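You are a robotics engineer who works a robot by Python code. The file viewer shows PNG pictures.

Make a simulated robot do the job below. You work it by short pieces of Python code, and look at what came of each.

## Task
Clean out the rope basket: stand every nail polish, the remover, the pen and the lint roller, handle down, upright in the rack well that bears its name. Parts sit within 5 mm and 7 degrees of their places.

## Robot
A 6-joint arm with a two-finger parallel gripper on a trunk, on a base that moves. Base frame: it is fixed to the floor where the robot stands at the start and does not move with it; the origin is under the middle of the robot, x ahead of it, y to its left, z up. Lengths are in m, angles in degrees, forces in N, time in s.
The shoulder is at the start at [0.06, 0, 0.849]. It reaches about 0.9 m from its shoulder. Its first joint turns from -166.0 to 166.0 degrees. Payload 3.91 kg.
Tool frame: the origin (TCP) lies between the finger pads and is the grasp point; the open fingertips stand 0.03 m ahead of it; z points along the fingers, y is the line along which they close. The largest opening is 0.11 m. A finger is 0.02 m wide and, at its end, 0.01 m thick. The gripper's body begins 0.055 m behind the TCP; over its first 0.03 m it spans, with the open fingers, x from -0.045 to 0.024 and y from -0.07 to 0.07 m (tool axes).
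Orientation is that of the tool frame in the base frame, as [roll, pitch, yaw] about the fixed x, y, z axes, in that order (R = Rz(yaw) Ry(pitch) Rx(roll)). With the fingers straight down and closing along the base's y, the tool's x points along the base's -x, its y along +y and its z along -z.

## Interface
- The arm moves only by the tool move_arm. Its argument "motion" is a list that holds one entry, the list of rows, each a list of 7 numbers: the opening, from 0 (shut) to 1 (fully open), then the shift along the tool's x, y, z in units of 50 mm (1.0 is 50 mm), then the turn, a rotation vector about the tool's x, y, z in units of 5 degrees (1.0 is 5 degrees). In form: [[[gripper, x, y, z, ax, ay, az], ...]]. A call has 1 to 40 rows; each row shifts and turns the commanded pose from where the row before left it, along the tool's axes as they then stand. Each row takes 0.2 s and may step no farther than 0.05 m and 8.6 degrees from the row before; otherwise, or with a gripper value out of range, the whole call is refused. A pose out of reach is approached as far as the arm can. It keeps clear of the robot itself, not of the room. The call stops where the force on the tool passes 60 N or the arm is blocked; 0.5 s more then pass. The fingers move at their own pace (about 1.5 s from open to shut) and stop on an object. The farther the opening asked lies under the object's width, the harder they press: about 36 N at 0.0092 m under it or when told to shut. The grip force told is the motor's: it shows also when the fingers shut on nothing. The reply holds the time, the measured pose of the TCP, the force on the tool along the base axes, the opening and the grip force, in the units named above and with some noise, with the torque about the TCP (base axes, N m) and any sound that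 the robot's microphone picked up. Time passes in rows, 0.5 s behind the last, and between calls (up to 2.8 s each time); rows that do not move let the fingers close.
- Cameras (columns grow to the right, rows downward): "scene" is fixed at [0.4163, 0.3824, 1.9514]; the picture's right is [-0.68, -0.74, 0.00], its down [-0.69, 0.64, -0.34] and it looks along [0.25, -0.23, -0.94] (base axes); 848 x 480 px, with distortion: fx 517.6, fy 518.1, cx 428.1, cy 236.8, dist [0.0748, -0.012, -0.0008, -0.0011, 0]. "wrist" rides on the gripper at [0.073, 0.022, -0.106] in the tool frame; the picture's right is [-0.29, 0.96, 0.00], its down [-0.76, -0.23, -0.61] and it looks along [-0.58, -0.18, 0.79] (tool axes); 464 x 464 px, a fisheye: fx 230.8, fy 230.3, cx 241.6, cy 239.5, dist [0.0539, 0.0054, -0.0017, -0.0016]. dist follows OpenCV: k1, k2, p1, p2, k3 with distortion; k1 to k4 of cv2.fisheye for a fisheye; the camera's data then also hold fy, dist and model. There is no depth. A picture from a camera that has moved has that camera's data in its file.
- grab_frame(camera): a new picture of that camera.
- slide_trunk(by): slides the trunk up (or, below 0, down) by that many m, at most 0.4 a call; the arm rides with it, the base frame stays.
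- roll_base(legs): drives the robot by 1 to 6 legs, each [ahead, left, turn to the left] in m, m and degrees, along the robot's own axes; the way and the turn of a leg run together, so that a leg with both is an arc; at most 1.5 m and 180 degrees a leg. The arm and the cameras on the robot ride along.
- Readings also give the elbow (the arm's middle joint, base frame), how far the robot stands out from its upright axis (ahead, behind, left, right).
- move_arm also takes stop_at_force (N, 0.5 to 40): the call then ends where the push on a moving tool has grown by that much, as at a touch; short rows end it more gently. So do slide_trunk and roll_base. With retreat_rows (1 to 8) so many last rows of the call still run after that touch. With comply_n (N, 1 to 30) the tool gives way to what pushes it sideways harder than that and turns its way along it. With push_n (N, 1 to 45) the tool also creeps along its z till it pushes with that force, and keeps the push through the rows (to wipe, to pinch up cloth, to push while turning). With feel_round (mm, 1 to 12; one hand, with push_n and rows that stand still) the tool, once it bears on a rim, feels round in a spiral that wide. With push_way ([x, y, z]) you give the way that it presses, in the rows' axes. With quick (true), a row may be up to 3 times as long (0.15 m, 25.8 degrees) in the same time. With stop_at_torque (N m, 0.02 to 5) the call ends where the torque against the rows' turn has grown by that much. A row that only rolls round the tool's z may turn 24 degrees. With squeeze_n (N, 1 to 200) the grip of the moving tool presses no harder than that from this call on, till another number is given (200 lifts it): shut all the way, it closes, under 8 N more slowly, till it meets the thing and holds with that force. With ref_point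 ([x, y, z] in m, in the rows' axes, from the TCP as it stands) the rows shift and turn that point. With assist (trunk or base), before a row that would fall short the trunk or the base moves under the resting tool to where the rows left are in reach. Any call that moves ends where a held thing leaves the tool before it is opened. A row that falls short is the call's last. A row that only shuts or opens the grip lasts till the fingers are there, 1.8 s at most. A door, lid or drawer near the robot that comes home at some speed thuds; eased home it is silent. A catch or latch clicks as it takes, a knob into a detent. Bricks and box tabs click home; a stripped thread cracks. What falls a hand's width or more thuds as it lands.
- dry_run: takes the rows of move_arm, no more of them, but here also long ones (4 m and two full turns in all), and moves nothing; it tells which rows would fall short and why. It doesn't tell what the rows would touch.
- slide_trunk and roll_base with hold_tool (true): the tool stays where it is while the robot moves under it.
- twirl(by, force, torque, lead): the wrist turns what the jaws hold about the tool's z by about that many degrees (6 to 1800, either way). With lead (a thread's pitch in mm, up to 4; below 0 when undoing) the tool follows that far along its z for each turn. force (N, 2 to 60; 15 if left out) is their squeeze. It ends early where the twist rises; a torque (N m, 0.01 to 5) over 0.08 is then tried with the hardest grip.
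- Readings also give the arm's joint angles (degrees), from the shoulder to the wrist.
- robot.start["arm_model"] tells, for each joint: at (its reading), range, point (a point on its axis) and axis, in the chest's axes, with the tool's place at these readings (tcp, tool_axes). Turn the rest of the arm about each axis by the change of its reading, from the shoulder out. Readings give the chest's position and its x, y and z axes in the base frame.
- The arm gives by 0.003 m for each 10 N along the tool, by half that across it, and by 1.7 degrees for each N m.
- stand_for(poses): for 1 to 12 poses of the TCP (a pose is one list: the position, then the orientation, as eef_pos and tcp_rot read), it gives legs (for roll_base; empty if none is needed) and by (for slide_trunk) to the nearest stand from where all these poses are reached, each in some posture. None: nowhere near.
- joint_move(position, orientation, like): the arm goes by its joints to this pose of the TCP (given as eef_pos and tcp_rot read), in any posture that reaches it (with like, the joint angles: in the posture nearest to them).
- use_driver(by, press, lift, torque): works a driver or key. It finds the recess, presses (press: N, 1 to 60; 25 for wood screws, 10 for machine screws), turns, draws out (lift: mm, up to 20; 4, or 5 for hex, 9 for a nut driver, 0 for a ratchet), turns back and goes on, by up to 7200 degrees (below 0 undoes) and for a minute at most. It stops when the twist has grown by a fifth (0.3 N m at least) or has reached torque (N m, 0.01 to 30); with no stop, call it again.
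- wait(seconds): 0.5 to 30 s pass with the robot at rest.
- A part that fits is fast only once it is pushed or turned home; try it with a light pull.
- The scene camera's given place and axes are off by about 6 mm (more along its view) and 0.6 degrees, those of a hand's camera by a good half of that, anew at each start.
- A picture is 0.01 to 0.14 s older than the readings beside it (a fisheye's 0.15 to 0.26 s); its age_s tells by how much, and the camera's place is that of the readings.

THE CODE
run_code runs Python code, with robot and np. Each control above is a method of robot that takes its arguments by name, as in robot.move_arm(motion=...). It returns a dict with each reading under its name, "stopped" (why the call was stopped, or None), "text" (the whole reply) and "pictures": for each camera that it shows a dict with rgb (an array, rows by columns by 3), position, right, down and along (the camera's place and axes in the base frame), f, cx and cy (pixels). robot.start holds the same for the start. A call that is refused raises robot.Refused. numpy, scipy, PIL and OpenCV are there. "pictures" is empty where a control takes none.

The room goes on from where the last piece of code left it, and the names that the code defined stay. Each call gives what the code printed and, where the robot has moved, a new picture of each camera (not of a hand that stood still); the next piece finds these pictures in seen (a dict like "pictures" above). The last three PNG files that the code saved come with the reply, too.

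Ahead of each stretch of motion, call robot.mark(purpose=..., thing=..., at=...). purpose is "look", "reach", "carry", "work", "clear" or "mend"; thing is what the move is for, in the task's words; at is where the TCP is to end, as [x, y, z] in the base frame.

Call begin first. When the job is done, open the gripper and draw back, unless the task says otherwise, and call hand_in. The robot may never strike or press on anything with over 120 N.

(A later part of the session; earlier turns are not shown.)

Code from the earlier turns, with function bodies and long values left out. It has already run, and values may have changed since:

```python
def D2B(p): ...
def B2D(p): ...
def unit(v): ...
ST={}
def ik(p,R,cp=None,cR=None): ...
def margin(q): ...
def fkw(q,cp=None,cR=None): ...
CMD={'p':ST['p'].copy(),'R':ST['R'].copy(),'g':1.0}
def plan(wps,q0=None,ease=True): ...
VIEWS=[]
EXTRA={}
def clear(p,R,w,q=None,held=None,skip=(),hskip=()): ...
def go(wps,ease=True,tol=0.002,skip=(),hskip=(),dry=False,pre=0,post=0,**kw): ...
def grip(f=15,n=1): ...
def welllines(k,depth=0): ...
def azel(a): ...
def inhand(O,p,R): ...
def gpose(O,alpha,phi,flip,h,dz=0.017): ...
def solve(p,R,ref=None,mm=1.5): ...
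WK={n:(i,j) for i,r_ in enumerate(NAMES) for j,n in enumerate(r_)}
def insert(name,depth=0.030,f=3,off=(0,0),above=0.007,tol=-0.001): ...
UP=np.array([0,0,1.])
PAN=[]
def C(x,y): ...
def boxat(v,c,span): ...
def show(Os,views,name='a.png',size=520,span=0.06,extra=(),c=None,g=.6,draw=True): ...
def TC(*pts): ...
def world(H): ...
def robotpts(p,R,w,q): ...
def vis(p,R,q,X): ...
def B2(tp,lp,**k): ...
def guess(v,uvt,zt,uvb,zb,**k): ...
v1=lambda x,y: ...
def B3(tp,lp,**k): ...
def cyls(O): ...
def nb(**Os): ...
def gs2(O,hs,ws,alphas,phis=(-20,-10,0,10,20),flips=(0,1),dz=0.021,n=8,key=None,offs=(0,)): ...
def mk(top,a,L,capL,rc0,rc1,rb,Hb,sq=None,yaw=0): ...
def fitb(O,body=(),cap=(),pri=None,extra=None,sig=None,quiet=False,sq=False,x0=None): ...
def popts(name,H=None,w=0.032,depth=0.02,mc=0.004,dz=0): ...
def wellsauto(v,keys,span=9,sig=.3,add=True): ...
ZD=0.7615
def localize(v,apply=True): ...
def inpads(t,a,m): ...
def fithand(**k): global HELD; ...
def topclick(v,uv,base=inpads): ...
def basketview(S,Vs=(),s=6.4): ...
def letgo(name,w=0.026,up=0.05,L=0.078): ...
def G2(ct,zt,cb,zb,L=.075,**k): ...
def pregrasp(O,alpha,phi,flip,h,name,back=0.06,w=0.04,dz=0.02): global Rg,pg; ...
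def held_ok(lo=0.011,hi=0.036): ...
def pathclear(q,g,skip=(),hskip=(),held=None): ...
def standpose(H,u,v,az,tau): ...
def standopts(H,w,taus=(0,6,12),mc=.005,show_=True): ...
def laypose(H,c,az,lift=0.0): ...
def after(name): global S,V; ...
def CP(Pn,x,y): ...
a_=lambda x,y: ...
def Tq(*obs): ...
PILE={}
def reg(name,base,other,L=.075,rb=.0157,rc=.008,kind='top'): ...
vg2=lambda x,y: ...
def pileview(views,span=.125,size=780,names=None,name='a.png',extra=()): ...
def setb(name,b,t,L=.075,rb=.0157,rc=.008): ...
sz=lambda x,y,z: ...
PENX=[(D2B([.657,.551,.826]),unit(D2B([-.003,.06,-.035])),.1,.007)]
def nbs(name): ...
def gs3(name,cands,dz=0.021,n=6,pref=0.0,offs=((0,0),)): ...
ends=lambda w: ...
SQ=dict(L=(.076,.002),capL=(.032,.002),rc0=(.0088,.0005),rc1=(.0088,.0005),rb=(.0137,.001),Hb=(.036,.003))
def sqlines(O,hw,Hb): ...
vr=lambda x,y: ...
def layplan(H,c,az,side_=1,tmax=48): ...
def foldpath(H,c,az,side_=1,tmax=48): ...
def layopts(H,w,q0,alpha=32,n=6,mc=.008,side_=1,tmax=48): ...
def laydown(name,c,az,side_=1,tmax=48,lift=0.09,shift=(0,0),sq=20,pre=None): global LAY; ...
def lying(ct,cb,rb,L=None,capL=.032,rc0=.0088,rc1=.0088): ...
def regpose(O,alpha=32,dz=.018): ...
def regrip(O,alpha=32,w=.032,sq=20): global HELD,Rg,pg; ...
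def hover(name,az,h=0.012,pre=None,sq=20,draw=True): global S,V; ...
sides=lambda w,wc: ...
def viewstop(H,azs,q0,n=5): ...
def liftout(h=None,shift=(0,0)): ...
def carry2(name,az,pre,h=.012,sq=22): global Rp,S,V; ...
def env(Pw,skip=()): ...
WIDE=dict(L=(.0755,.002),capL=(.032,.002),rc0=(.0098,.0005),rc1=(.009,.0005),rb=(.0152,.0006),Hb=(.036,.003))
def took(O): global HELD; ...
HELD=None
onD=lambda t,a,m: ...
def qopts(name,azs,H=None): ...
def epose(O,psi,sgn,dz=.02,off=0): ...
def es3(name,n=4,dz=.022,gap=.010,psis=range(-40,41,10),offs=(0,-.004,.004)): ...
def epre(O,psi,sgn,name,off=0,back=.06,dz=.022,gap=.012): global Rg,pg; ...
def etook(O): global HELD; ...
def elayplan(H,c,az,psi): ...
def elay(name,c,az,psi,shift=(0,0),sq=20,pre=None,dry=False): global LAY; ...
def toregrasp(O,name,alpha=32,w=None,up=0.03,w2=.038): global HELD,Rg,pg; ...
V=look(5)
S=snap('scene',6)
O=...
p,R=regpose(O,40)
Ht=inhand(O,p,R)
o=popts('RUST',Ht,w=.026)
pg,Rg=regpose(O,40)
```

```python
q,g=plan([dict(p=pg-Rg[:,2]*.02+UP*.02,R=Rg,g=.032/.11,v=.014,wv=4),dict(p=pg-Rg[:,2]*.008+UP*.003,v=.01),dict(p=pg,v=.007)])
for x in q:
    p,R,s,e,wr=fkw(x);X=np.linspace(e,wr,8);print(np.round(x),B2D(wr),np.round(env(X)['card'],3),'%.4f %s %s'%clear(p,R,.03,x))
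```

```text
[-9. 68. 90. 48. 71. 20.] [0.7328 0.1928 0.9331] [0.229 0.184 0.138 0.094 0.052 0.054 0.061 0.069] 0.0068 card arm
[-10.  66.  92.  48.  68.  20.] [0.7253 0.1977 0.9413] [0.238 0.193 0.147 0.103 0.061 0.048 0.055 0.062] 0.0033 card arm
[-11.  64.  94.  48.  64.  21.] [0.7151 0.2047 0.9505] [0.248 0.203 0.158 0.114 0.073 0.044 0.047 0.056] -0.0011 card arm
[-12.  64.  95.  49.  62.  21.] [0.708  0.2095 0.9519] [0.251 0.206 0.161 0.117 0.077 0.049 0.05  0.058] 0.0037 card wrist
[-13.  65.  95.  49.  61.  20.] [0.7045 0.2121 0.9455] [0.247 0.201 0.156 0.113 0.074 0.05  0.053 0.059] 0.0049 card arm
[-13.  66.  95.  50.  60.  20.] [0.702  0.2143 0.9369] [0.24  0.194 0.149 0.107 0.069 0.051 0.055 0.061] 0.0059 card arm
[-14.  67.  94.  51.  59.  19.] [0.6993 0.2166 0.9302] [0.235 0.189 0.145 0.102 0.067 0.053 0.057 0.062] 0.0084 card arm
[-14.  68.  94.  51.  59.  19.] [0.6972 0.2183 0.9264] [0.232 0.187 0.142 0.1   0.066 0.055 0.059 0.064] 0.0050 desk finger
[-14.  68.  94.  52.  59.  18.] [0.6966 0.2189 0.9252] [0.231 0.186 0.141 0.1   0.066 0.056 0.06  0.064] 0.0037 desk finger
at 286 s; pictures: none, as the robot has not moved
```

```python
_,Rm=gpose(O,35,-7,1,.055,.018)
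w=[dict(p=pg-Rg[:,2]*.016+UP*.010,R=Rm,g=.034/.11,v=.014,wv=4),dict(p=pg,R=Rg,v=.007)]
q,g=plan(w);print([round(clear(*fkw(x)[:2],.03,x,None,('desk',))[0],4) for x in q])
c=pathclear(q,g,(),(),None);print(c)
if c[0]>.003:
    r=go(w,tol=.0005,stop_at_force=4);r=grip(20);took(O);print(HELD['b'],HELD['a']);qopts('RUST',[-90,20,40,60,80,100,120])
```

```text
[0.0051, 0.0068, 0.0021, 0.0062, 0.0079, 0.0095, 0.0103, 0.0103]
(0.00205226770857965, 'card', 'arm', 3)
at 286 s; pictures: none, as the robot has not moved
```

```python
_,Rm=gpose(O,34,-11,1,.055,.018)
w=[dict(p=pg-Rg[:,2]*.014+UP*.010,R=Rm,g=.034/.11,v=.014,wv=4),dict(p=pg,R=Rg,v=.007)]
q,g=plan(w);print([round(clear(*fkw(x)[:2],.03,x,None,('desk',))[0],4) for x in q])
c=pathclear(q,g,(),(),None);print(c)
if c[0]>.003:
    r=go(w,tol=.0005,stop_at_force=4);r=grip(20);took(O);print(HELD['b'],HELD['a']);qopts('RUST',[-90,20,40,60,80,100,120])
```

```text
[0.0045, 0.0068, 0.0072, 0.0065, 0.0096, 0.0105, 0.0108, 0.0107, 0.0103]
(0.0037399168025377726, 'desk', 'finger', 9)
  rows 9 clear 0.0037 desk finger row 9 jmargin 43
t289 D[0.5795 0.3194 0.7908] err[0.6 0.3 0.4] w0.0341 gf0 F[-0.2, 0.4, -0.5] T[0.02, 0.0, 0.0] q[-14  68  94  52  58  18]
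t290 D[0.5798 0.3191 0.7908] err[ 0.7 -0.1  0.2] w0.0172 gf17 F[-0.6, 0.5, -0.2] T[-0.01, -0.04, -0.01] q[-14  68  94  51  59  19] mean force: [0.02, -0.2, 0.24]
[0.0337 0.     0.0626] [-0.6439  0.     -0.7652]
-90 [ -7.  65.  60. -41.  72. 124.] m43 0.0075 GOLD finger 0.0293 GOLD finger
20 [  15.   50.   96.   99.   17. -121.] m51 0.0069 GOLD finger 0.0158 GOLD finger
40 [  20.   52.   90.   73.   32. -114.] m58 0.0090 GOLD finger 0.0185 GOLD finger
60 [  23.   56.   80.   57.   48. -116.] m56 0.0137 GOLD finger 0.0229 GOLD finger
80 [  23.   62.   67.   46.   64. -121.] m51 0.0199 GOLD finger 0.0287 GOLD finger
100 [  22.   68.   53.   37.   80. -127.] m35 0.0155 INK cam 0.0286 GOLD finger
120 [  20.   75.   38.   29.   95. -136.] m20 0.0136 GOLD finger 0.0228 GOLD finger
at 290 s; pictures: scene, wrist
```

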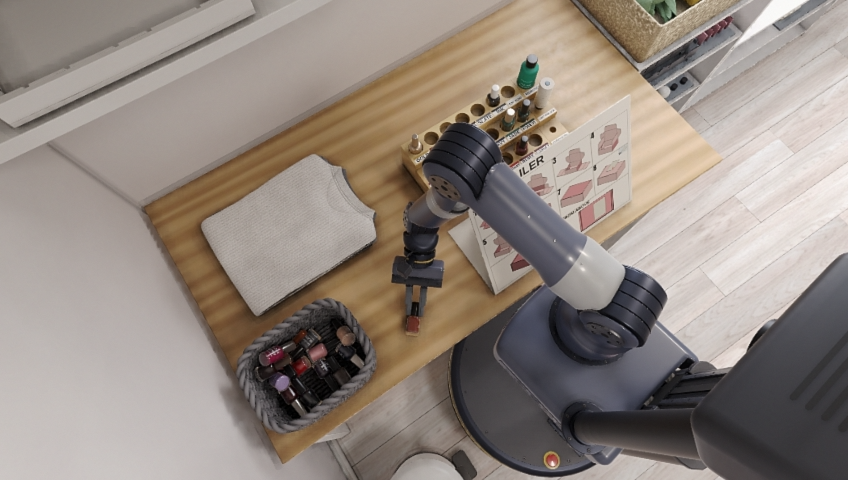

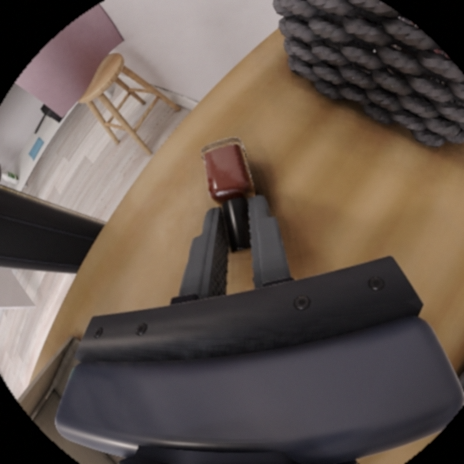

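```python
r=hover('RUST',80,pre=liftout(.06,(0,.03)),draw=False)
```

```text
rows 26 clear 0.0120 rack held row 26 jmargin 41
t296 D[0.8801 0.0557 0.9265] err[ 1.1  0.8 -1.6] w0.0168 gf20 F[-0.3, 0.3, -0.4] T[-0.05, -0.01, 0.0] q[  23   59   67   45   66 -118]
  localize 2 wells, shift [ 0.   0.2 -0.7] [ 0.05 -0.01 -0.13] rms 0.05
at 296 s; pictures: scene, wrist, a.png
```

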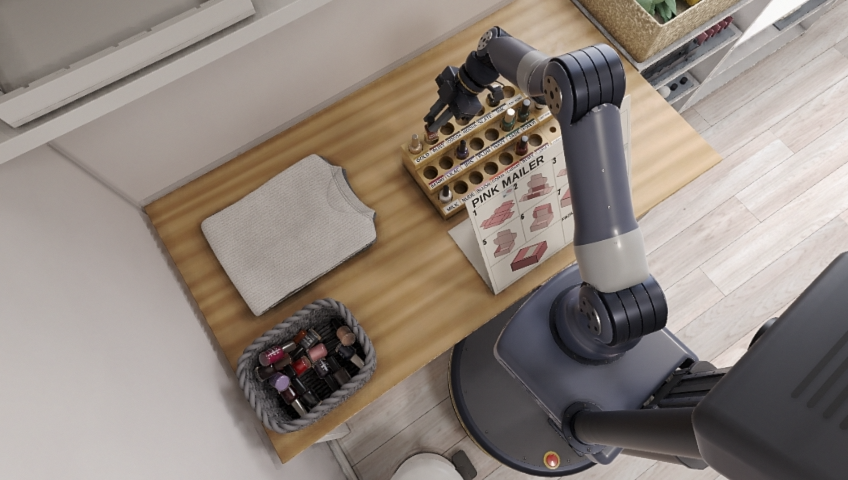

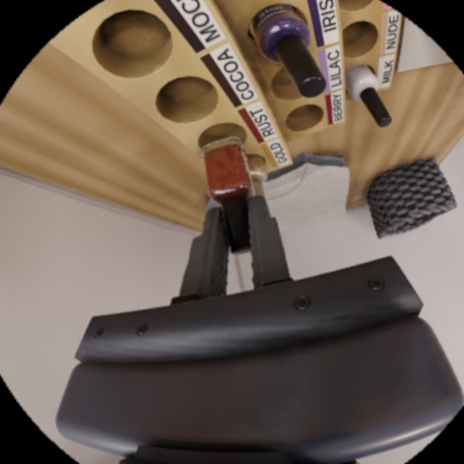

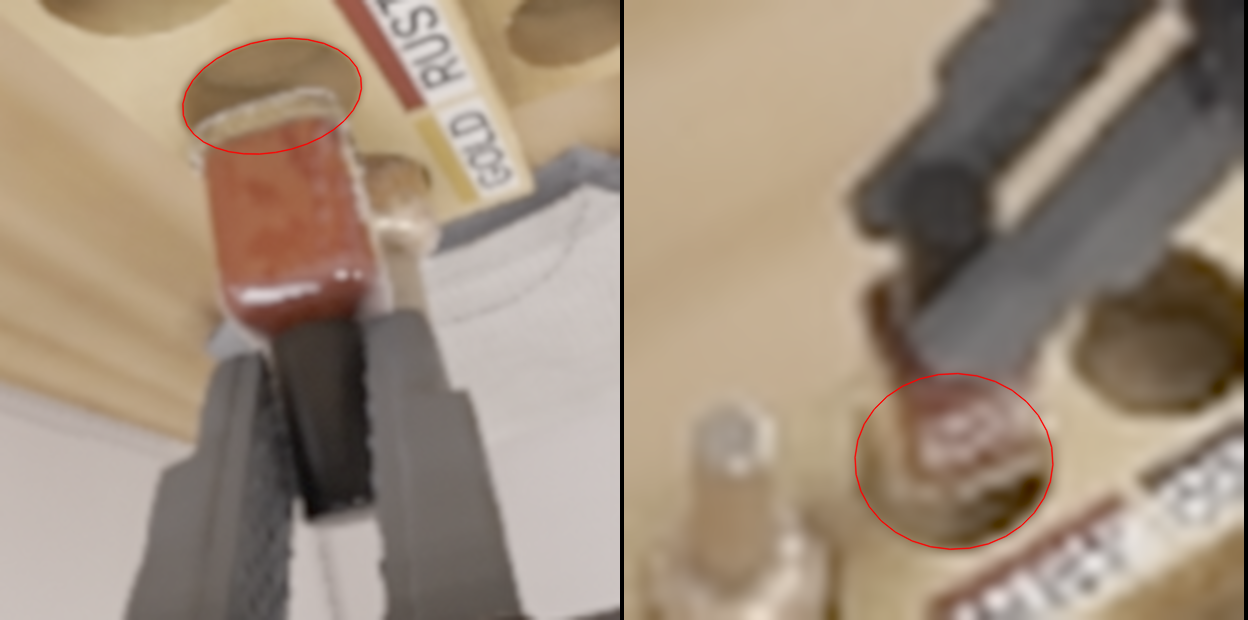

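```python
W=world(HELD);x0=unit(np.cross(W['a'],CMD['R'][:,1]))
N=fitb(W,body=[(192,160),(220,300),(230,113),(300,92),(355,160),(384,290),(868,310),(893,440),(905,480),(950,497),(1030,462),(1040,400)],cap=[(275,365),(303,500),(340,521),(898,205),(943,163),(988,200)],pri=dict(SQ,L=(.074,.0007),rb=(.0137,.0004),rc0=(.0087,.0003),rc1=(.0086,.0003)),extra=inpads,sq=True,x0=x0,sig=(.002,.04))
def sqlines(N,col=(0,255,0)):
    x=N['sq'];y=np.cross(N['a'],x);r=N['prof'][0][1];rc=.005;P=[]
    for k in range(4):
        for t in np.linspace(0,np.pi/2,5): an=k*np.pi/2+t;cx,cy=[(1,1),(-1,1),(-1,-1),(1,-1)][k];P.append(x*((r-rc)*cx+rc*np.cos(an))+y*((r-rc)*cy+rc*np.sin(an)))
    P=np.array(P+[P[0]]);return [(N['b']+P+N['a']*h,col) for h in(0,N['prof'][1][0])]
print(welllines(WK['RUST'])[0][1:], B2D(N['b']-W['b']))
show([N],[V,S],extra=welllines(WK['RUST'])+sqlines(N),size=620,span=.055)
```

```text
top [0.8825 0.0706 0.93  ] base [0.8828 0.0668 0.8572] +- [0.4 0.6 0.6] az/el [94. 87.] {'L': np.float64(72.9), 'capL': np.float64(32.0), 'rc0': np.float64(8.6), 'rc1': np.float64(8.4), 'rb': np.float64(13.5), 'Hb': np.float64(35.5)} res [ 0.9  0.6 -0.7 -0.3  1.  -0.6 -1.  -0.8 -0.2  0.9 -0.7 -1.6 -0.8  0.  -0.8 -0.6  0.2 -1.2]
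((255, 0, 0),) [ 0.0004 -0.0029  0.0002]
at 296 s; pictures: a.png
```

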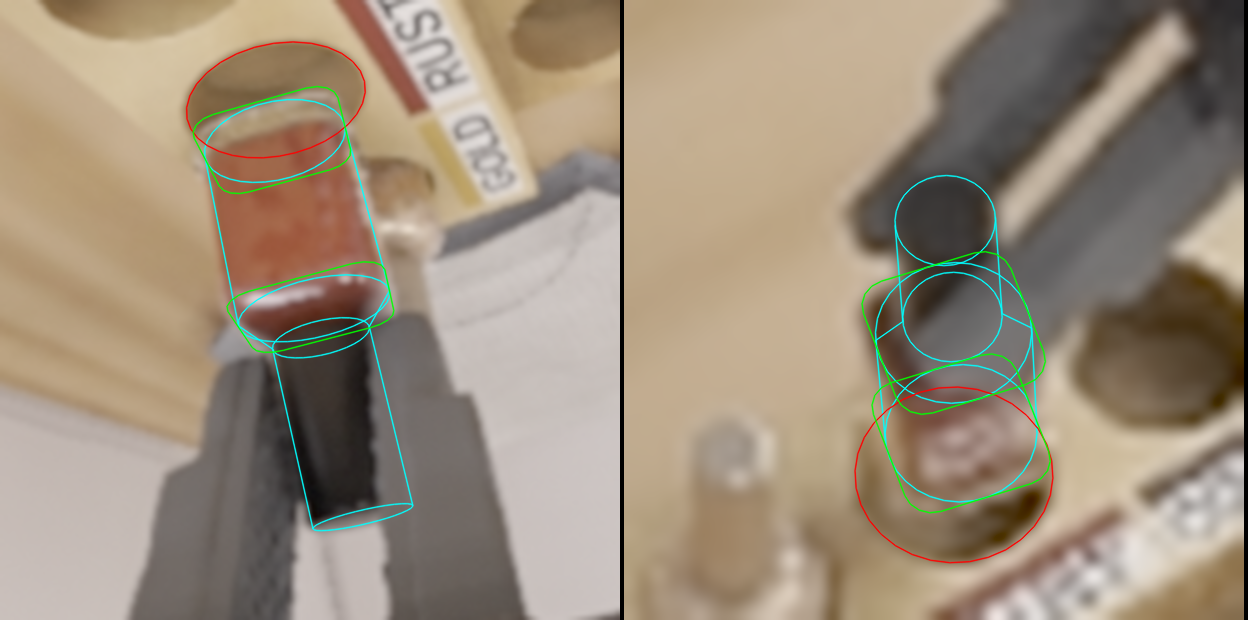

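```python
HELD=inhand(N,CMD['p'],CMD['R']);print(HELD['b'],HELD['a'])
d=insert('RUST',tol=-.004);after('RUST');SB=S;PB=[PAN[0]]
```

```text
[ 0.0357 -0.0009  0.0606] [-0.6842  0.0129 -0.7292]
  rows 10 clear 0.0118 rack finger row 10 jmargin 47
t298 D[0.8789 0.0548 0.8953] err[ -0.9  -0.3 -31.2] w0.0168 gf21 F[-0.4, 0.7, 0.8] T[0.0, -0.03, -0.04] q[  24   63   66   48   67 -122] STOP: stopped in row 9: the force on the tool changed by as much as was asked; the commanded pose now lies on the row's line, as far along as the tool got
  base rel. well [-0.0001  0.001  -0.0199]
at 298 s; pictures: scene, wrist, a.png
```

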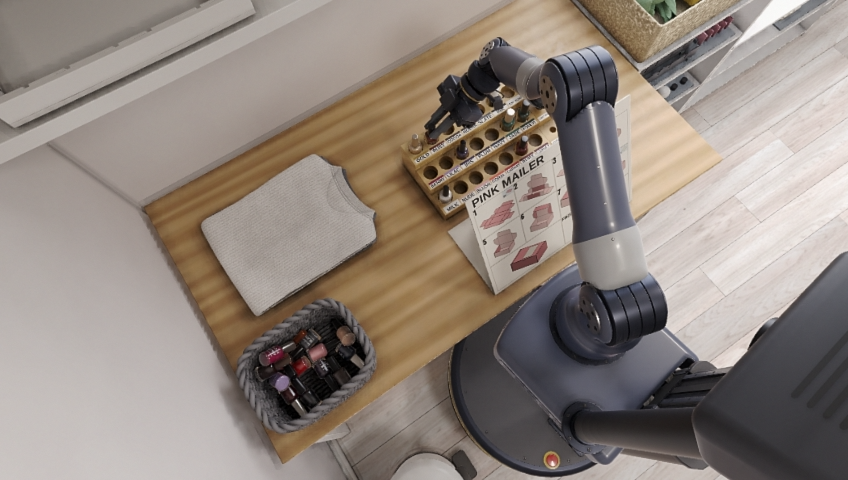

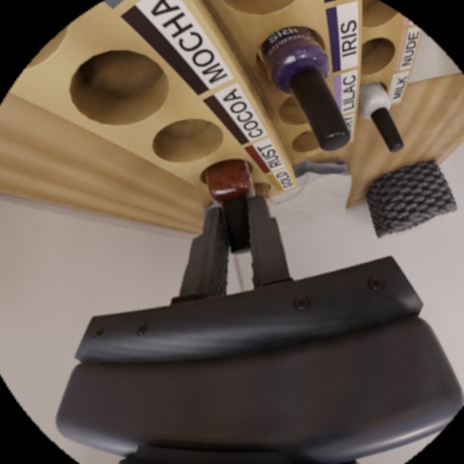

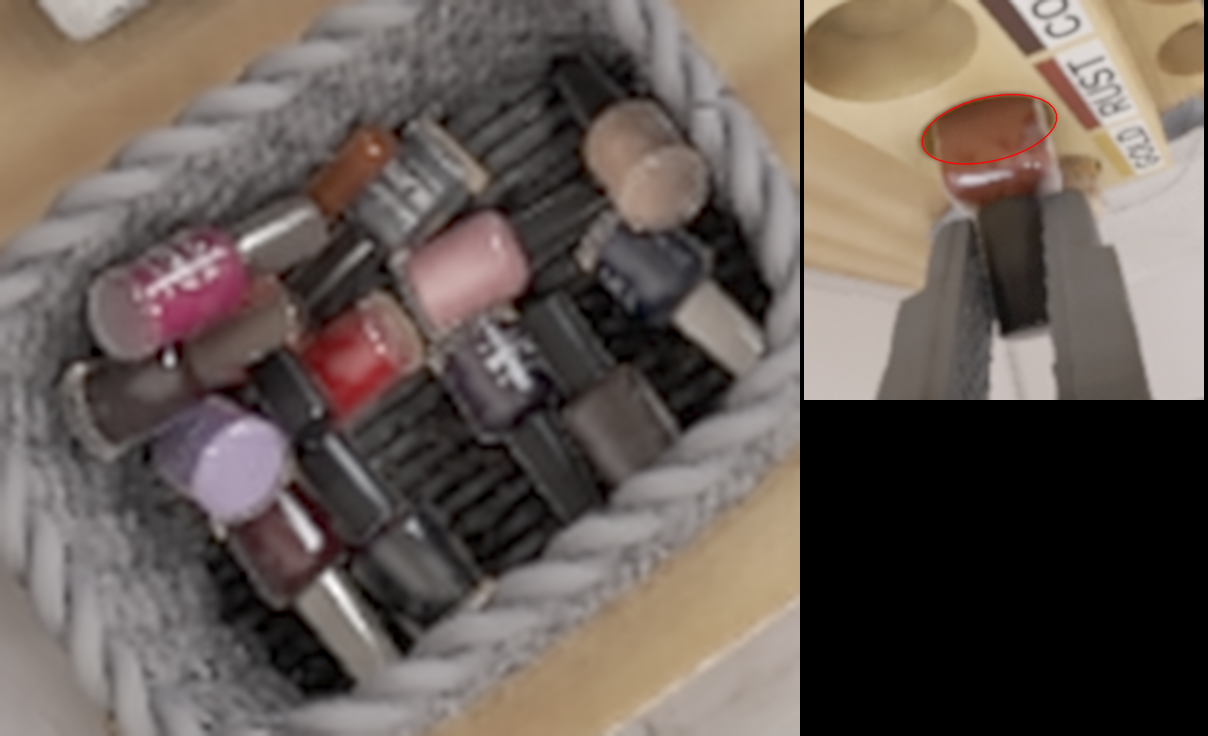

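```python
for i,v in enumerate(VIEWS):
    d=B2D(v['tp'])
    if d[1]>.45: print(i,d,np.round(azel(v['tR'][:,0])),np.round(v['w'],3))
```

```text
1 [0.6154 0.5454 1.0199] [-180.    0.] 0.11
2 [0.5232 0.5011 0.9604] [-136.   -1.] 0.054
3 [0.5322 0.4999 0.9113] [-136.   -1.] 0.033
7 [0.5513 0.6357 0.9272] [126. -10.] 0.068
8 [0.5664 0.6335 0.8571] [127.  -5.] 0.039
11 [0.607  0.5438 0.9109] [156.  24.] 0.04
12 [0.592  0.5502 0.8688] [158.  24.] 0.017
13 [0.59   0.5547 0.9352] [158.  -0.] 0.017
14 [0.5901 0.5545 0.9354] [158.   0.] 0.017
15 [0.5896 0.5543 0.935 ] [158.   0.] 0.018
19 [0.6283 0.5567 0.9176] [-14. -17.] 0.054
20 [0.5606 0.6381 0.8931] [-88.  11.] 0.033
21 [0.5605 0.63   0.8483] [-90.  11.] 0.015
24 [0.602  0.5108 0.9019] [-122.  -21.] 0.04
25 [0.6152 0.5337 0.8429] [-121.  -16.] 0.015
28 [0.5905 0.5739 0.8943] [142.  -5.] 0.05
29 [0.5906 0.5777 0.8498] [142.  -7.] 0.043
30 [0.5969 0.5623 0.8682] [141.   5.] 0.033
31 [0.5952 0.5687 0.8474] [142.   2.] 0.015
34 [0.554  0.5646 0.8915] [-17.  -3.] 0.044
35 [0.542  0.5425 0.8537] [-24.  -1.] 0.032
40 [0.5877 0.5324 0.8865] [-14.   9.] 0.04
41 [0.5949 0.5329 0.8311] [-9. 19.] 0.029
45 [0.563  0.5415 0.8899] [95. -7.] 0.045
46 [0.5679 0.5375 0.8384] [94. -2.] 0.041
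47 [0.5651 0.5357 0.8269] [94. -2.] 0.031
52 [0.5404 0.5664 0.8867] [-180.   10.] 0.087
53 [0.532  0.577  0.8334] [-178.   10.] 0.073
at 298 s; pictures: none, as the robot has not moved
```

```python
c=D2B([.63,.63,.82])
vs=[VIEWS[45],VIEWS[40],VIEWS[34],SB]
show([PILE[k] for k in('BERRY','BROWN','LILAC')],vs,size=480,span=.07,c=c,g=.5,name='b.png')
show([PILE['BERRY']],vs,size=480,span=.07,c=c,draw=False,g=.5)
```

```text
at 298 s; pictures: b.png, a.png
```

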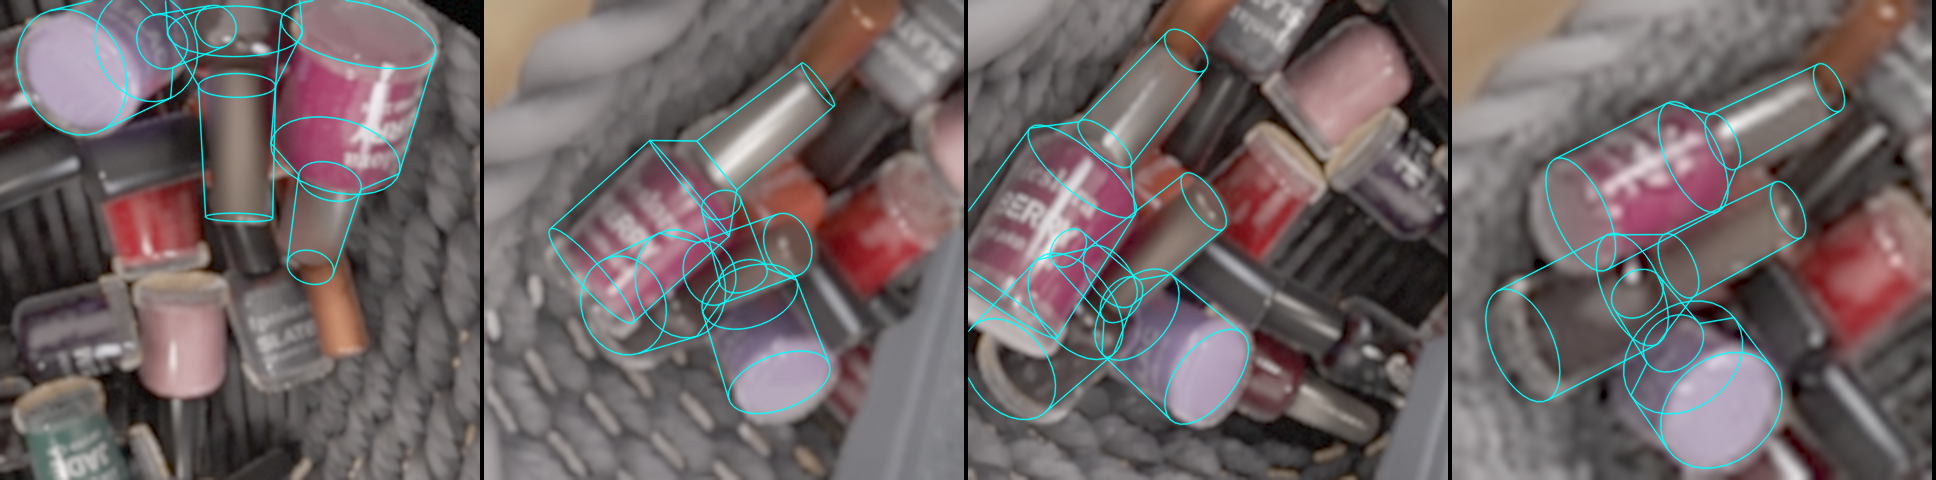

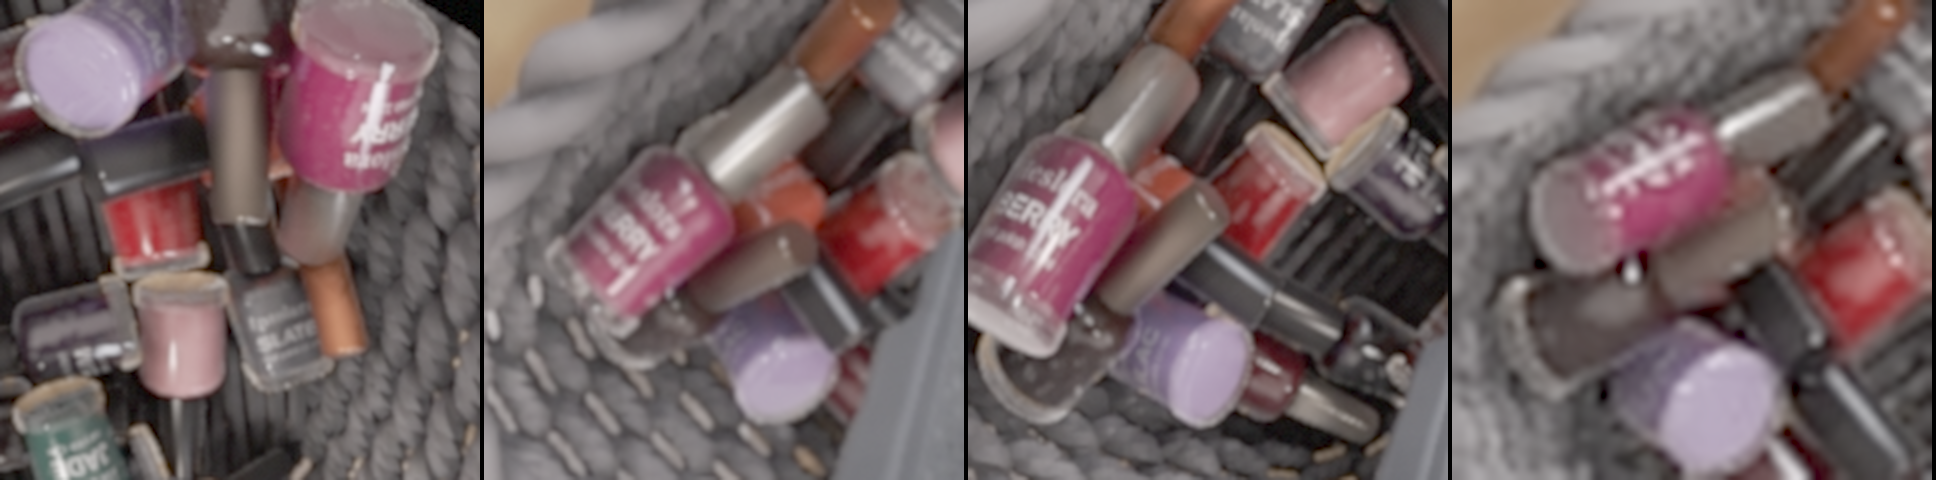

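```python
O=fitb(PILE['BERRY'],body=[(283,120),(293,30),(437,45),(402,160),(548,260),(620,175),(650,147),(735,230),(660,295),(590,310),(985,185),(1025,140),(1135,215),(1065,325),(1040,356),(1535,210),(1575,272),(1600,148),(1660,110)],cap=[(281,240),(310,263),(347,245),(360,195),(712,133),(785,68),(823,110),(745,185),(1082,118),(1138,48),(1197,85),(1140,160),(1715,113),(1795,70),(1826,110)],pri=WIDE)
PILE['BERRY']=O;show([O],vs,size=480,span=.07,c=c,g=.5);print(B2D(PENX[0][0]) if 0 else PENX)
for dz in(.022,.026): es3('BERRY',n=6,dz=dz,psis=range(0,41,5))
```

```text
top [0.6492 0.5884 0.8106] base [0.6453 0.6475 0.8572] +- [0.4 0.7 1. ] az/el [-86. -38.] {'L': np.float64(75.4), 'capL': np.float64(31.9), 'rc0': np.float64(8.6), 'rc1': np.float64(8.9), 'rb': np.float64(14.8), 'Hb': np.float64(40.6)} res [-3.2 -3.3 -0.6  1.1 -1.7 -1.  -0.5  0.8 -0.4 -1.7  2.3  0.4  1.4  0.3  1.5  1.   1.2 -2.4  0.1  0.2 -4.   1.1 -0.1 -2.4  0.5  0.8 -0.5 -1.   0.8
 -0.6  0.5 -1.  -0.4 -1.6]
[(array([0.7293, 0.451 , 0.826 ]), array([ 0.0811,  0.8602, -0.5034]), 0.1, 0.007)]
BERRY
   psi15 sgn1 off-4: -5.7 n_pen/finger [-49.  62.  80. -82.  -9. -36.]
   psi20 sgn1 off-4: -5.9 n_pen/finger [-51.  62.  81. -30.  -6. -87.]
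   psi20 sgn-1 off4: -5.9 n_pen/finger [-51.  62.  81. -30.  -6.  93.]
   psi10 sgn1 off-4: -6.0 n_pen/finger [ -47.   62.   78. -103.  -15.  -17.]
   psi25 sgn1 off-4: -6.0 n_pen/finger [ -53.   62.   83.   18.   -9. -134.]
   psi25 sgn-1 off4: -6.0 n_pen/finger [-53.  62.  83.  18.  -9.  46.]
BERRY
   psi35 sgn1 off-4: -5.5 n_pen/finger [ -57.   63.   84.   46.  -21. -157.]
   psi30 sgn1 off-4: -5.6 n_pen/finger [ -55.   62.   84.   37.  -15. -150.]
   psi30 sgn-1 off4: -5.6 n_pen/finger [-55.  62.  84.  37. -15.  30.]
   psi25 sgn1 off-4: -5.7 n_pen/finger [ -53.   61.   83.   18.  -10. -133.]
   psi25 sgn-1 off4: -5.7 n_pen/finger [-53.  61.  83.  18. -10.  47.]
   psi20 sgn1 off-4: -5.8 n_pen/finger [-51.  61.  82. -29.  -6. -88.]
at 298 s; pictures: a.png
```

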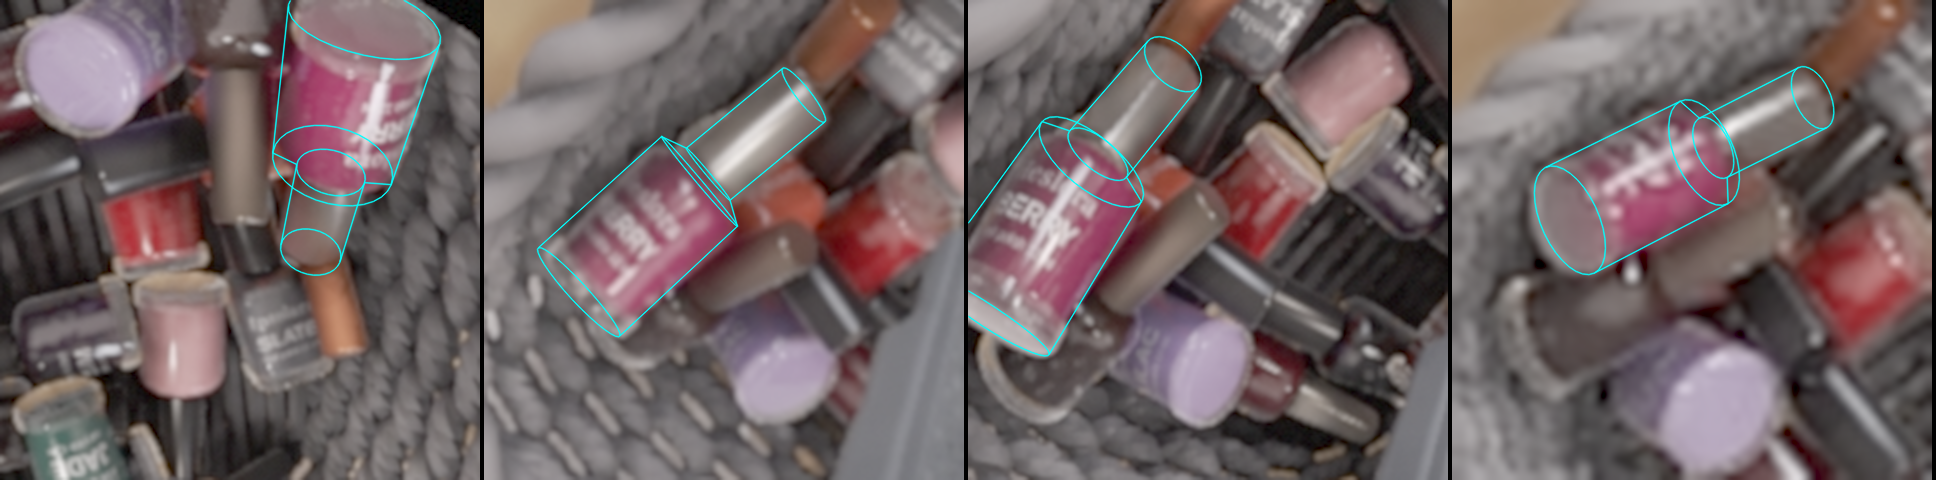

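```python
nbs('BERRY')
for psi in(-5,0,5,10,35,40):
    for sgn in(1,-1):
        for off in(.006,.009,.012):
            p,R=epose(O,psi,sgn,.024,-off*sgn);ss=[q for q in ik(p,R) if margin(q)>2]
            if not ss: continue
            q=ss[0];w=.085
            c=min(clear(p,R,w,q),clear(p-R[:,2]*.02,R,w),clear(p-R[:,2]*.05,R,w));E=dict(EXTRA);EXTRA.clear();c2=min(clear(p,R,w,q),clear(p-R[:,2]*.02,R,w),clear(p-R[:,2]*.05,R,w));EXTRA.update(E)
            print(psi,sgn,off,'%.4f %s %s'%c,'| %.4f %s %s'%c2,[np.round(x) for x in ss])
EXTRA.clear()
```

```text
-5 1 0.006 -0.0179 basket body | -0.0179 basket body [array([ -42.,   65.,   70., -121.,  -34.,   -3.])]
-5 1 0.009 -0.0151 basket body | -0.0151 basket body [array([ -42.,   65.,   70., -120.,  -34.,   -3.])]
-5 1 0.012 -0.0125 basket body | -0.0125 basket body [array([ -42.,   64.,   71., -120.,  -34.,   -3.])]
-5 -1 0.006 -0.0176 basket body | -0.0176 basket body [array([-42.,  65.,  70.,  59.,  34.,  -3.])]
-5 -1 0.009 -0.0188 basket body | -0.0188 basket body [array([-42.,  65.,  70.,  60.,  34.,  -3.])]
-5 -1 0.012 -0.0159 basket body | -0.0159 basket body [array([-42.,  64.,  71.,  60.,  34.,  -3.])]
0 1 0.006 -0.0103 basket body | -0.0103 basket body [array([ -43.,   63.,   73., -117.,  -28.,   -6.])]
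0 1 0.009 -0.0073 basket body | -0.0073 basket body [array([ -44.,   63.,   74., -116.,  -27.,   -6.])]
0 1 0.012 -0.0043 basket body | -0.0043 basket body [array([ -44.,   63.,   74., -116.,  -27.,   -7.])]
0 -1 0.006 -0.0143 basket body | -0.0143 basket body [array([-43.,  63.,  73.,  63.,  28.,  -6.])]
0 -1 0.009 -0.0113 basket body | -0.0113 basket body [array([-44.,  63.,  74.,  64.,  27.,  -6.])]
0 -1 0.012 -0.0142 basket body | -0.0142 basket body [array([-44.,  63.,  74.,  64.,  27.,  -7.])]
5 1 0.006 -0.0046 n_pen finger | -0.0027 basket body [array([-45.,  62.,  76.,  69.,  21., 170.]), array([ -45.,   62.,   76., -111.,  -21.,  -10.])]
5 1 0.009 -0.0017 n_pen finger | 0.0003 basket body [array([-45.,  62.,  77.,  70.,  21., 169.]), array([ -45.,   62.,   77., -110.,  -21.,  -11.])]
5 1 0.012 0.0005 n_SLATE finger | 0.0033 basket body [array([-46.,  62.,  77.,  71.,  20., 168.]), array([ -46.,   62.,   77., -109.,  -20.,  -12.])]
5 -1 0.006 -0.0153 basket body | -0.0153 basket body [array([-45.,  62.,  76.,  69.,  21., -10.]), array([ -45.,   62.,   76., -111.,  -21.,  170.])]
5 -1 0.009 -0.0174 basket body | -0.0174 basket body [array([-45.,  62.,  77.,  70.,  21., -11.]), array([ -45.,   62.,   77., -110.,  -21.,  169.])]
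5 -1 0.012 -0.0176 basket body | -0.0176 basket body [array([-46.,  62.,  77.,  71.,  20., -12.]), array([ -46.,   62.,   77., -109.,  -20.,  168.])]
10 1 0.006 -0.0045 n_pen finger | 0.0022 basket finger [array([-47.,  62.,  79.,  79.,  14., 161.]), array([ -47.,   62.,   79., -101.,  -14.,  -19.])]
10 1 0.009 -0.0017 n_pen finger | 0.0051 basket finger [array([-47.,  62.,  79.,  80.,  14., 160.]), array([ -47.,   62.,   79., -100.,  -14.,  -20.])]
10 1 0.012 0.0008 n_SLATE finger | 0.0081 basket finger [array([-48.,  61.,  79.,  82.,  14., 159.]), array([-48.,  61.,  79., -98., -14., -21.])]
10 -1 0.006 -0.0157 basket body | -0.0157 basket body [array([-47.,  62.,  79.,  79.,  14., -19.]), array([ -47.,   62.,   79., -101.,  -14.,  161.])]
10 -1 0.009 -0.0127 basket body | -0.0127 basket body [array([-47.,  62.,  79.,  80.,  14., -20.]), array([ -47.,   62.,   79., -100.,  -14.,  160.])]
10 -1 0.012 -0.0098 basket body | -0.0098 basket body [array([-48.,  61.,  79.,  82.,  14., -21.]), array([-48.,  61.,  79., -98., -14., 159.])]
35 1 0.006 -0.0050 n_pen finger | 0.0016 basket finger [array([ -58.,   64.,   84., -133.,   22.,   23.]), array([ -58.,   64.,   84.,   47.,  -22., -157.])]
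35 1 0.009 -0.0025 n_pen finger | 0.0026 basket body [array([ -58.,   64.,   84., -133.,   22.,   23.]), array([ -58.,   64.,   84.,   47.,  -22., -157.])]
35 1 0.012 -0.0035 n_SLATE finger | -0.0001 basket body [array([ -58.,   64.,   84., -132.,   22.,   23.]), array([ -58.,   64.,   84.,   48.,  -22., -157.])]
35 -1 0.006 -0.0165 basket cam | -0.0165 basket cam [array([ -58.,   64.,   84., -133.,   22., -157.]), array([-58.,  64.,  84.,  47., -22.,  23.])]
35 -1 0.009 -0.0175 basket cam | -0.0175 basket cam [array([ -58.,   64.,   84., -133.,   22., -157.]), array([-58.,  64.,  84.,  47., -22.,  23.])]
35 -1 0.012 -0.0181 basket cam | -0.0181 basket cam [array([ -58.,   64.,   84., -132.,   22., -157.]), array([-58.,  64.,  84.,  48., -22.,  23.])]
40 1 0.006 -0.0069 basket body | -0.0069 basket body [array([ -60.,   65.,   83., -127.,   28.,   19.]), array([ -60.,   65.,   83.,   53.,  -28., -161.])]
40 1 0.009 -0.0095 basket body | -0.0095 basket body [array([ -60.,   65.,   83., -127.,   28.,   19.]), array([ -60.,   65.,   83.,   53.,  -28., -161.])]
40 1 0.012 -0.0120 basket body | -0.0120 basket body [array([ -60.,   65.,   83., -126.,   28.,   19.]), array([ -60.,   65.,   83.,   54.,  -28., -161.])]
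40 -1 0.006 -0.0243 basket cam | -0.0243 basket cam [array([ -60.,   65.,   83., -127.,   28., -161.]), array([-60.,  65.,  83.,  53., -28.,  19.])]
40 -1 0.009 -0.0232 basket cam | -0.0232 basket cam [array([ -60.,   65.,   83., -127.,   28., -161.]), array([-60.,  65.,  83.,  53., -28.,  19.])]
40 -1 0.012 -0.0215 basket cam | -0.0215 basket cam [array([ -60.,   65.,   83., -126.,   28., -161.]), array([-60.,  65.,  83.,  54., -28.,  19.])]
at 298 s; pictures: none, as the robot has not moved
```

```python
c=D2B([.565,.56,.785])
show([PILE['PLUM']],[SB,VIEWS[52]],size=950,span=.1,c=c,draw=False,g=.5)
```

```text
at 298 s; pictures: a.png
```

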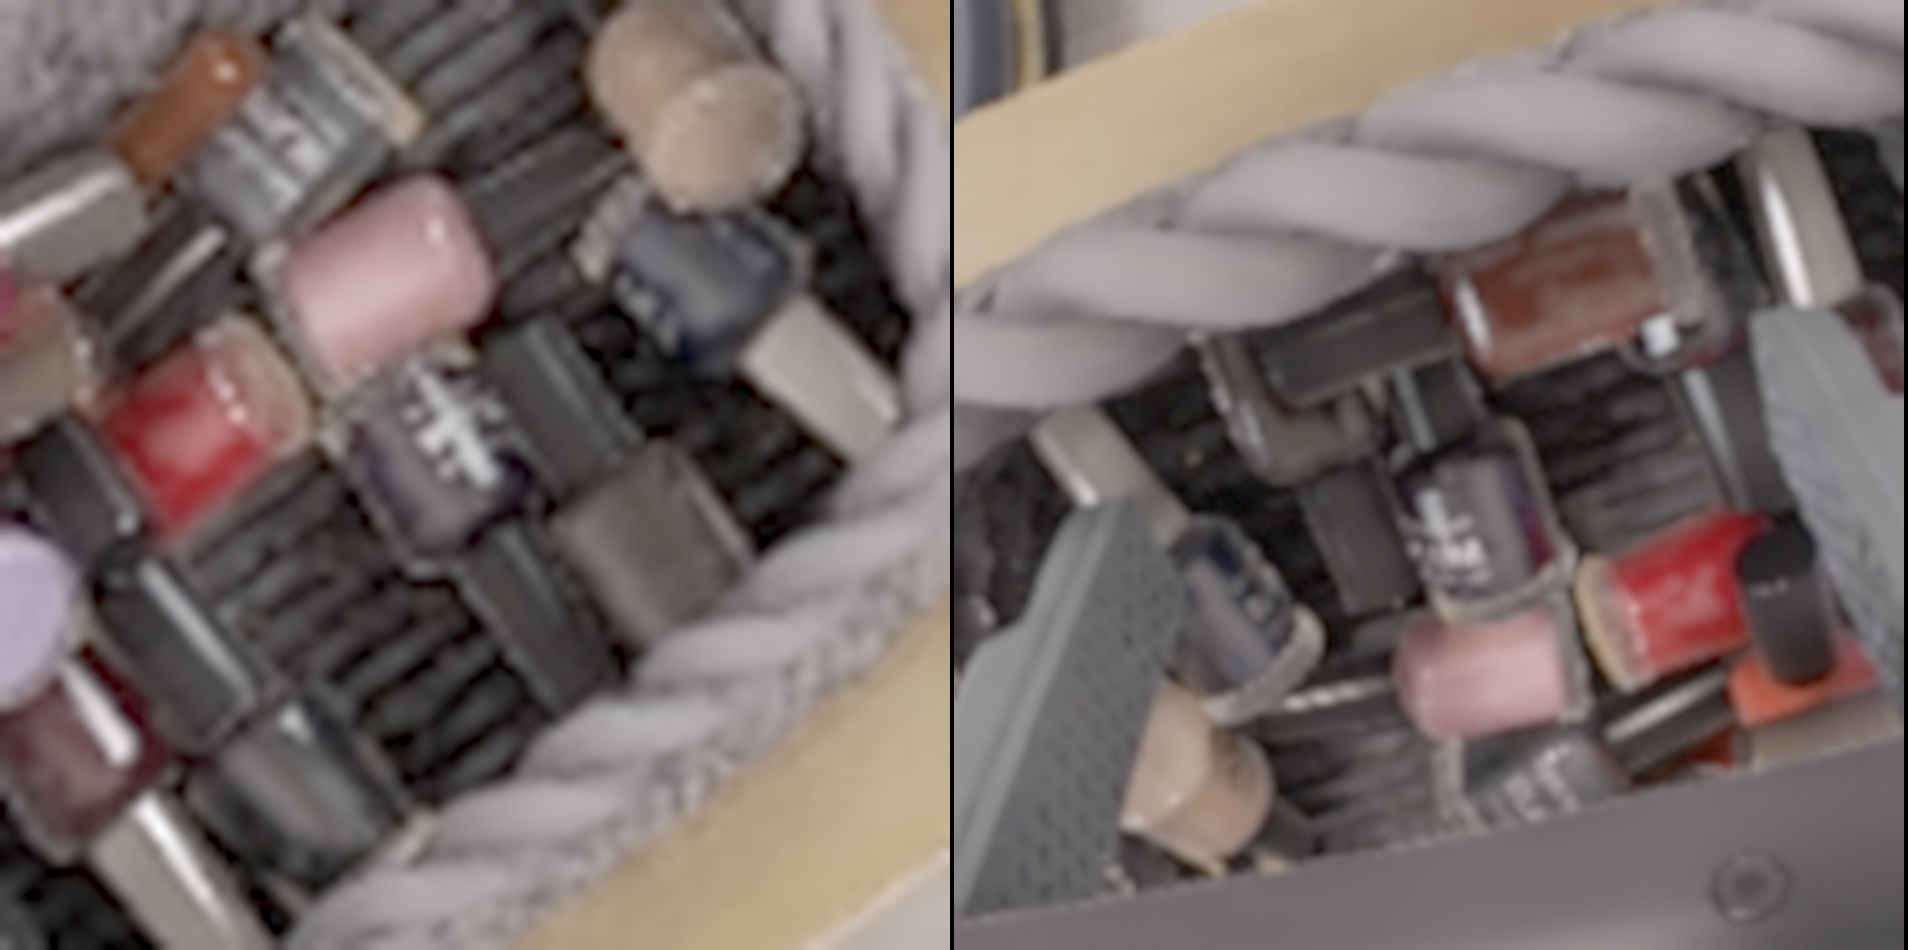

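```python
onF=lambda t,a,m:np.array([(t[2]-a[2]*(m['L']-.018)-.768-m['rb'])/.002,a[2]/.05])
PILE['NAVY']=fitb(PILE['NAVY'],body=[(572,250),(605,210),(640,178),(807,248),(690,368),(620,305),(1238,522),(1322,630),(1275,690),(1225,718),(1175,580)],cap=[(742,365),(845,462),(880,440),(900,412),(807,292),(1032,438),(1055,418),(1082,410),(1085,507),(1150,475)],pri=WIDE,extra=onF)
PILE['DARK2']=fitb(PILE['DARK2'],body=[(548,520),(625,640),(670,440),(752,555),(1200,350),(1250,468),(1380,440)],cap=[(478,350),(548,312),(515,325),(560,485),(635,445),(1300,495),(1340,612),(1380,610),(1415,590)],pri=SQ,extra=onF,sq=True,x0=UP)
PILE['PLUM']=fitb(PILE['PLUM'],body=[(322,425),(400,560),(395,362),(465,345),(540,480),(1525,430),(1578,560),(1440,612),(1510,615),(1398,490)],cap=[(460,575),(545,705),(545,535),(620,675),(1390,375),(1415,450),(1485,420)],pri=SQ,extra=onF,sq=True,x0=UP)
show([PILE[k] for k in('NAVY','DARK2','PLUM','NUDE','BLUSH')],[SB,VIEWS[52]],size=950,span=.1,c=c,g=.5)
gs3('NAVY',[(h,.025,range(80,135,10),range(10,41,5)) for h in(.052,.058,.064)],n=10)
```

```text
top [0.5263 0.4916 0.7836] base [0.596  0.5092 0.785 ] +- [0.7 0.9 1.5] az/el [-166.   -1.] {'L': np.float64(71.9), 'capL': np.float64(33.2), 'rc0': np.float64(9.4), 'rc1': np.float64(8.4), 'rb': np.float64(16.2), 'Hb': np.float64(31.4)} res [ 1.7  0.1 -0.9  1.6  0.4  0.1  0.2  0.4 -1.1 -0.3 -5.6 -0.4  0.  -4.  -3.7  1.1  1.6  1.3 -1.6 -0.9 -3. ]
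  top [0.5871 0.5406 0.7831] base [0.5123 0.5398 0.7814] +- [2.  0.7 1.8] az/el [1. 1.] {'L': np.float64(74.8), 'capL': np.float64(31.2), 'rc0': np.float64(8.8), 'rc1': np.float64(9.1), 'rb': np.float64(13.8), 'Hb': np.float64(39.0)} res [ 1.  -0.5 -0.   0.3  0.1 -0.1 -0.5  1.7 -1.1  0.2  0.5 -0.1 -0.7  1.5 -0.6 -0.4]
  top [0.5203 0.5652 0.7807] base [0.5943 0.5672 0.7828] +- [0.9 0.6 1.8] az/el [-178.   -2.] {'L': np.float64(74.0), 'capL': np.float64(35.9), 'rc0': np.float64(8.6), 'rc1': np.float64(8.4), 'rb': np.float64(14.3), 'Hb': np.float64(36.2)} res [-1.1  0.3 -0.8  0.3 -2.   0.1  2.4  1.2  0.4 -0.7 -0.6 -0.9  0.7  0.1 -1.5  1.2 -0.4]
NAVY
   h0.052 a100 phi35 f0 off: -1.8 basket/finger
   h0.052 a120 phi25 f0 off: -2.3 basket/finger
   h0.052 a100 phi30 f0 off: -2.4 basket/finger
   h0.052 a110 phi25 f0 off: -2.7 basket/finger
   h0.052 a120 phi30 f0 off: -2.7 n_BROWN/body
   h0.052 a120 phi20 f0 off: -2.9 basket/finger
   h0.052 a100 phi25 f0 off: -2.9 basket/finger
   h0.052 a110 phi20 f0 off: -3.1 basket/finger
   h0.052 a120 phi15 f0 off: -3.3 basket/finger
   h0.052 a100 phi20 f0 off: -3.3 basket/finger
at 298 s; pictures: a.png
```

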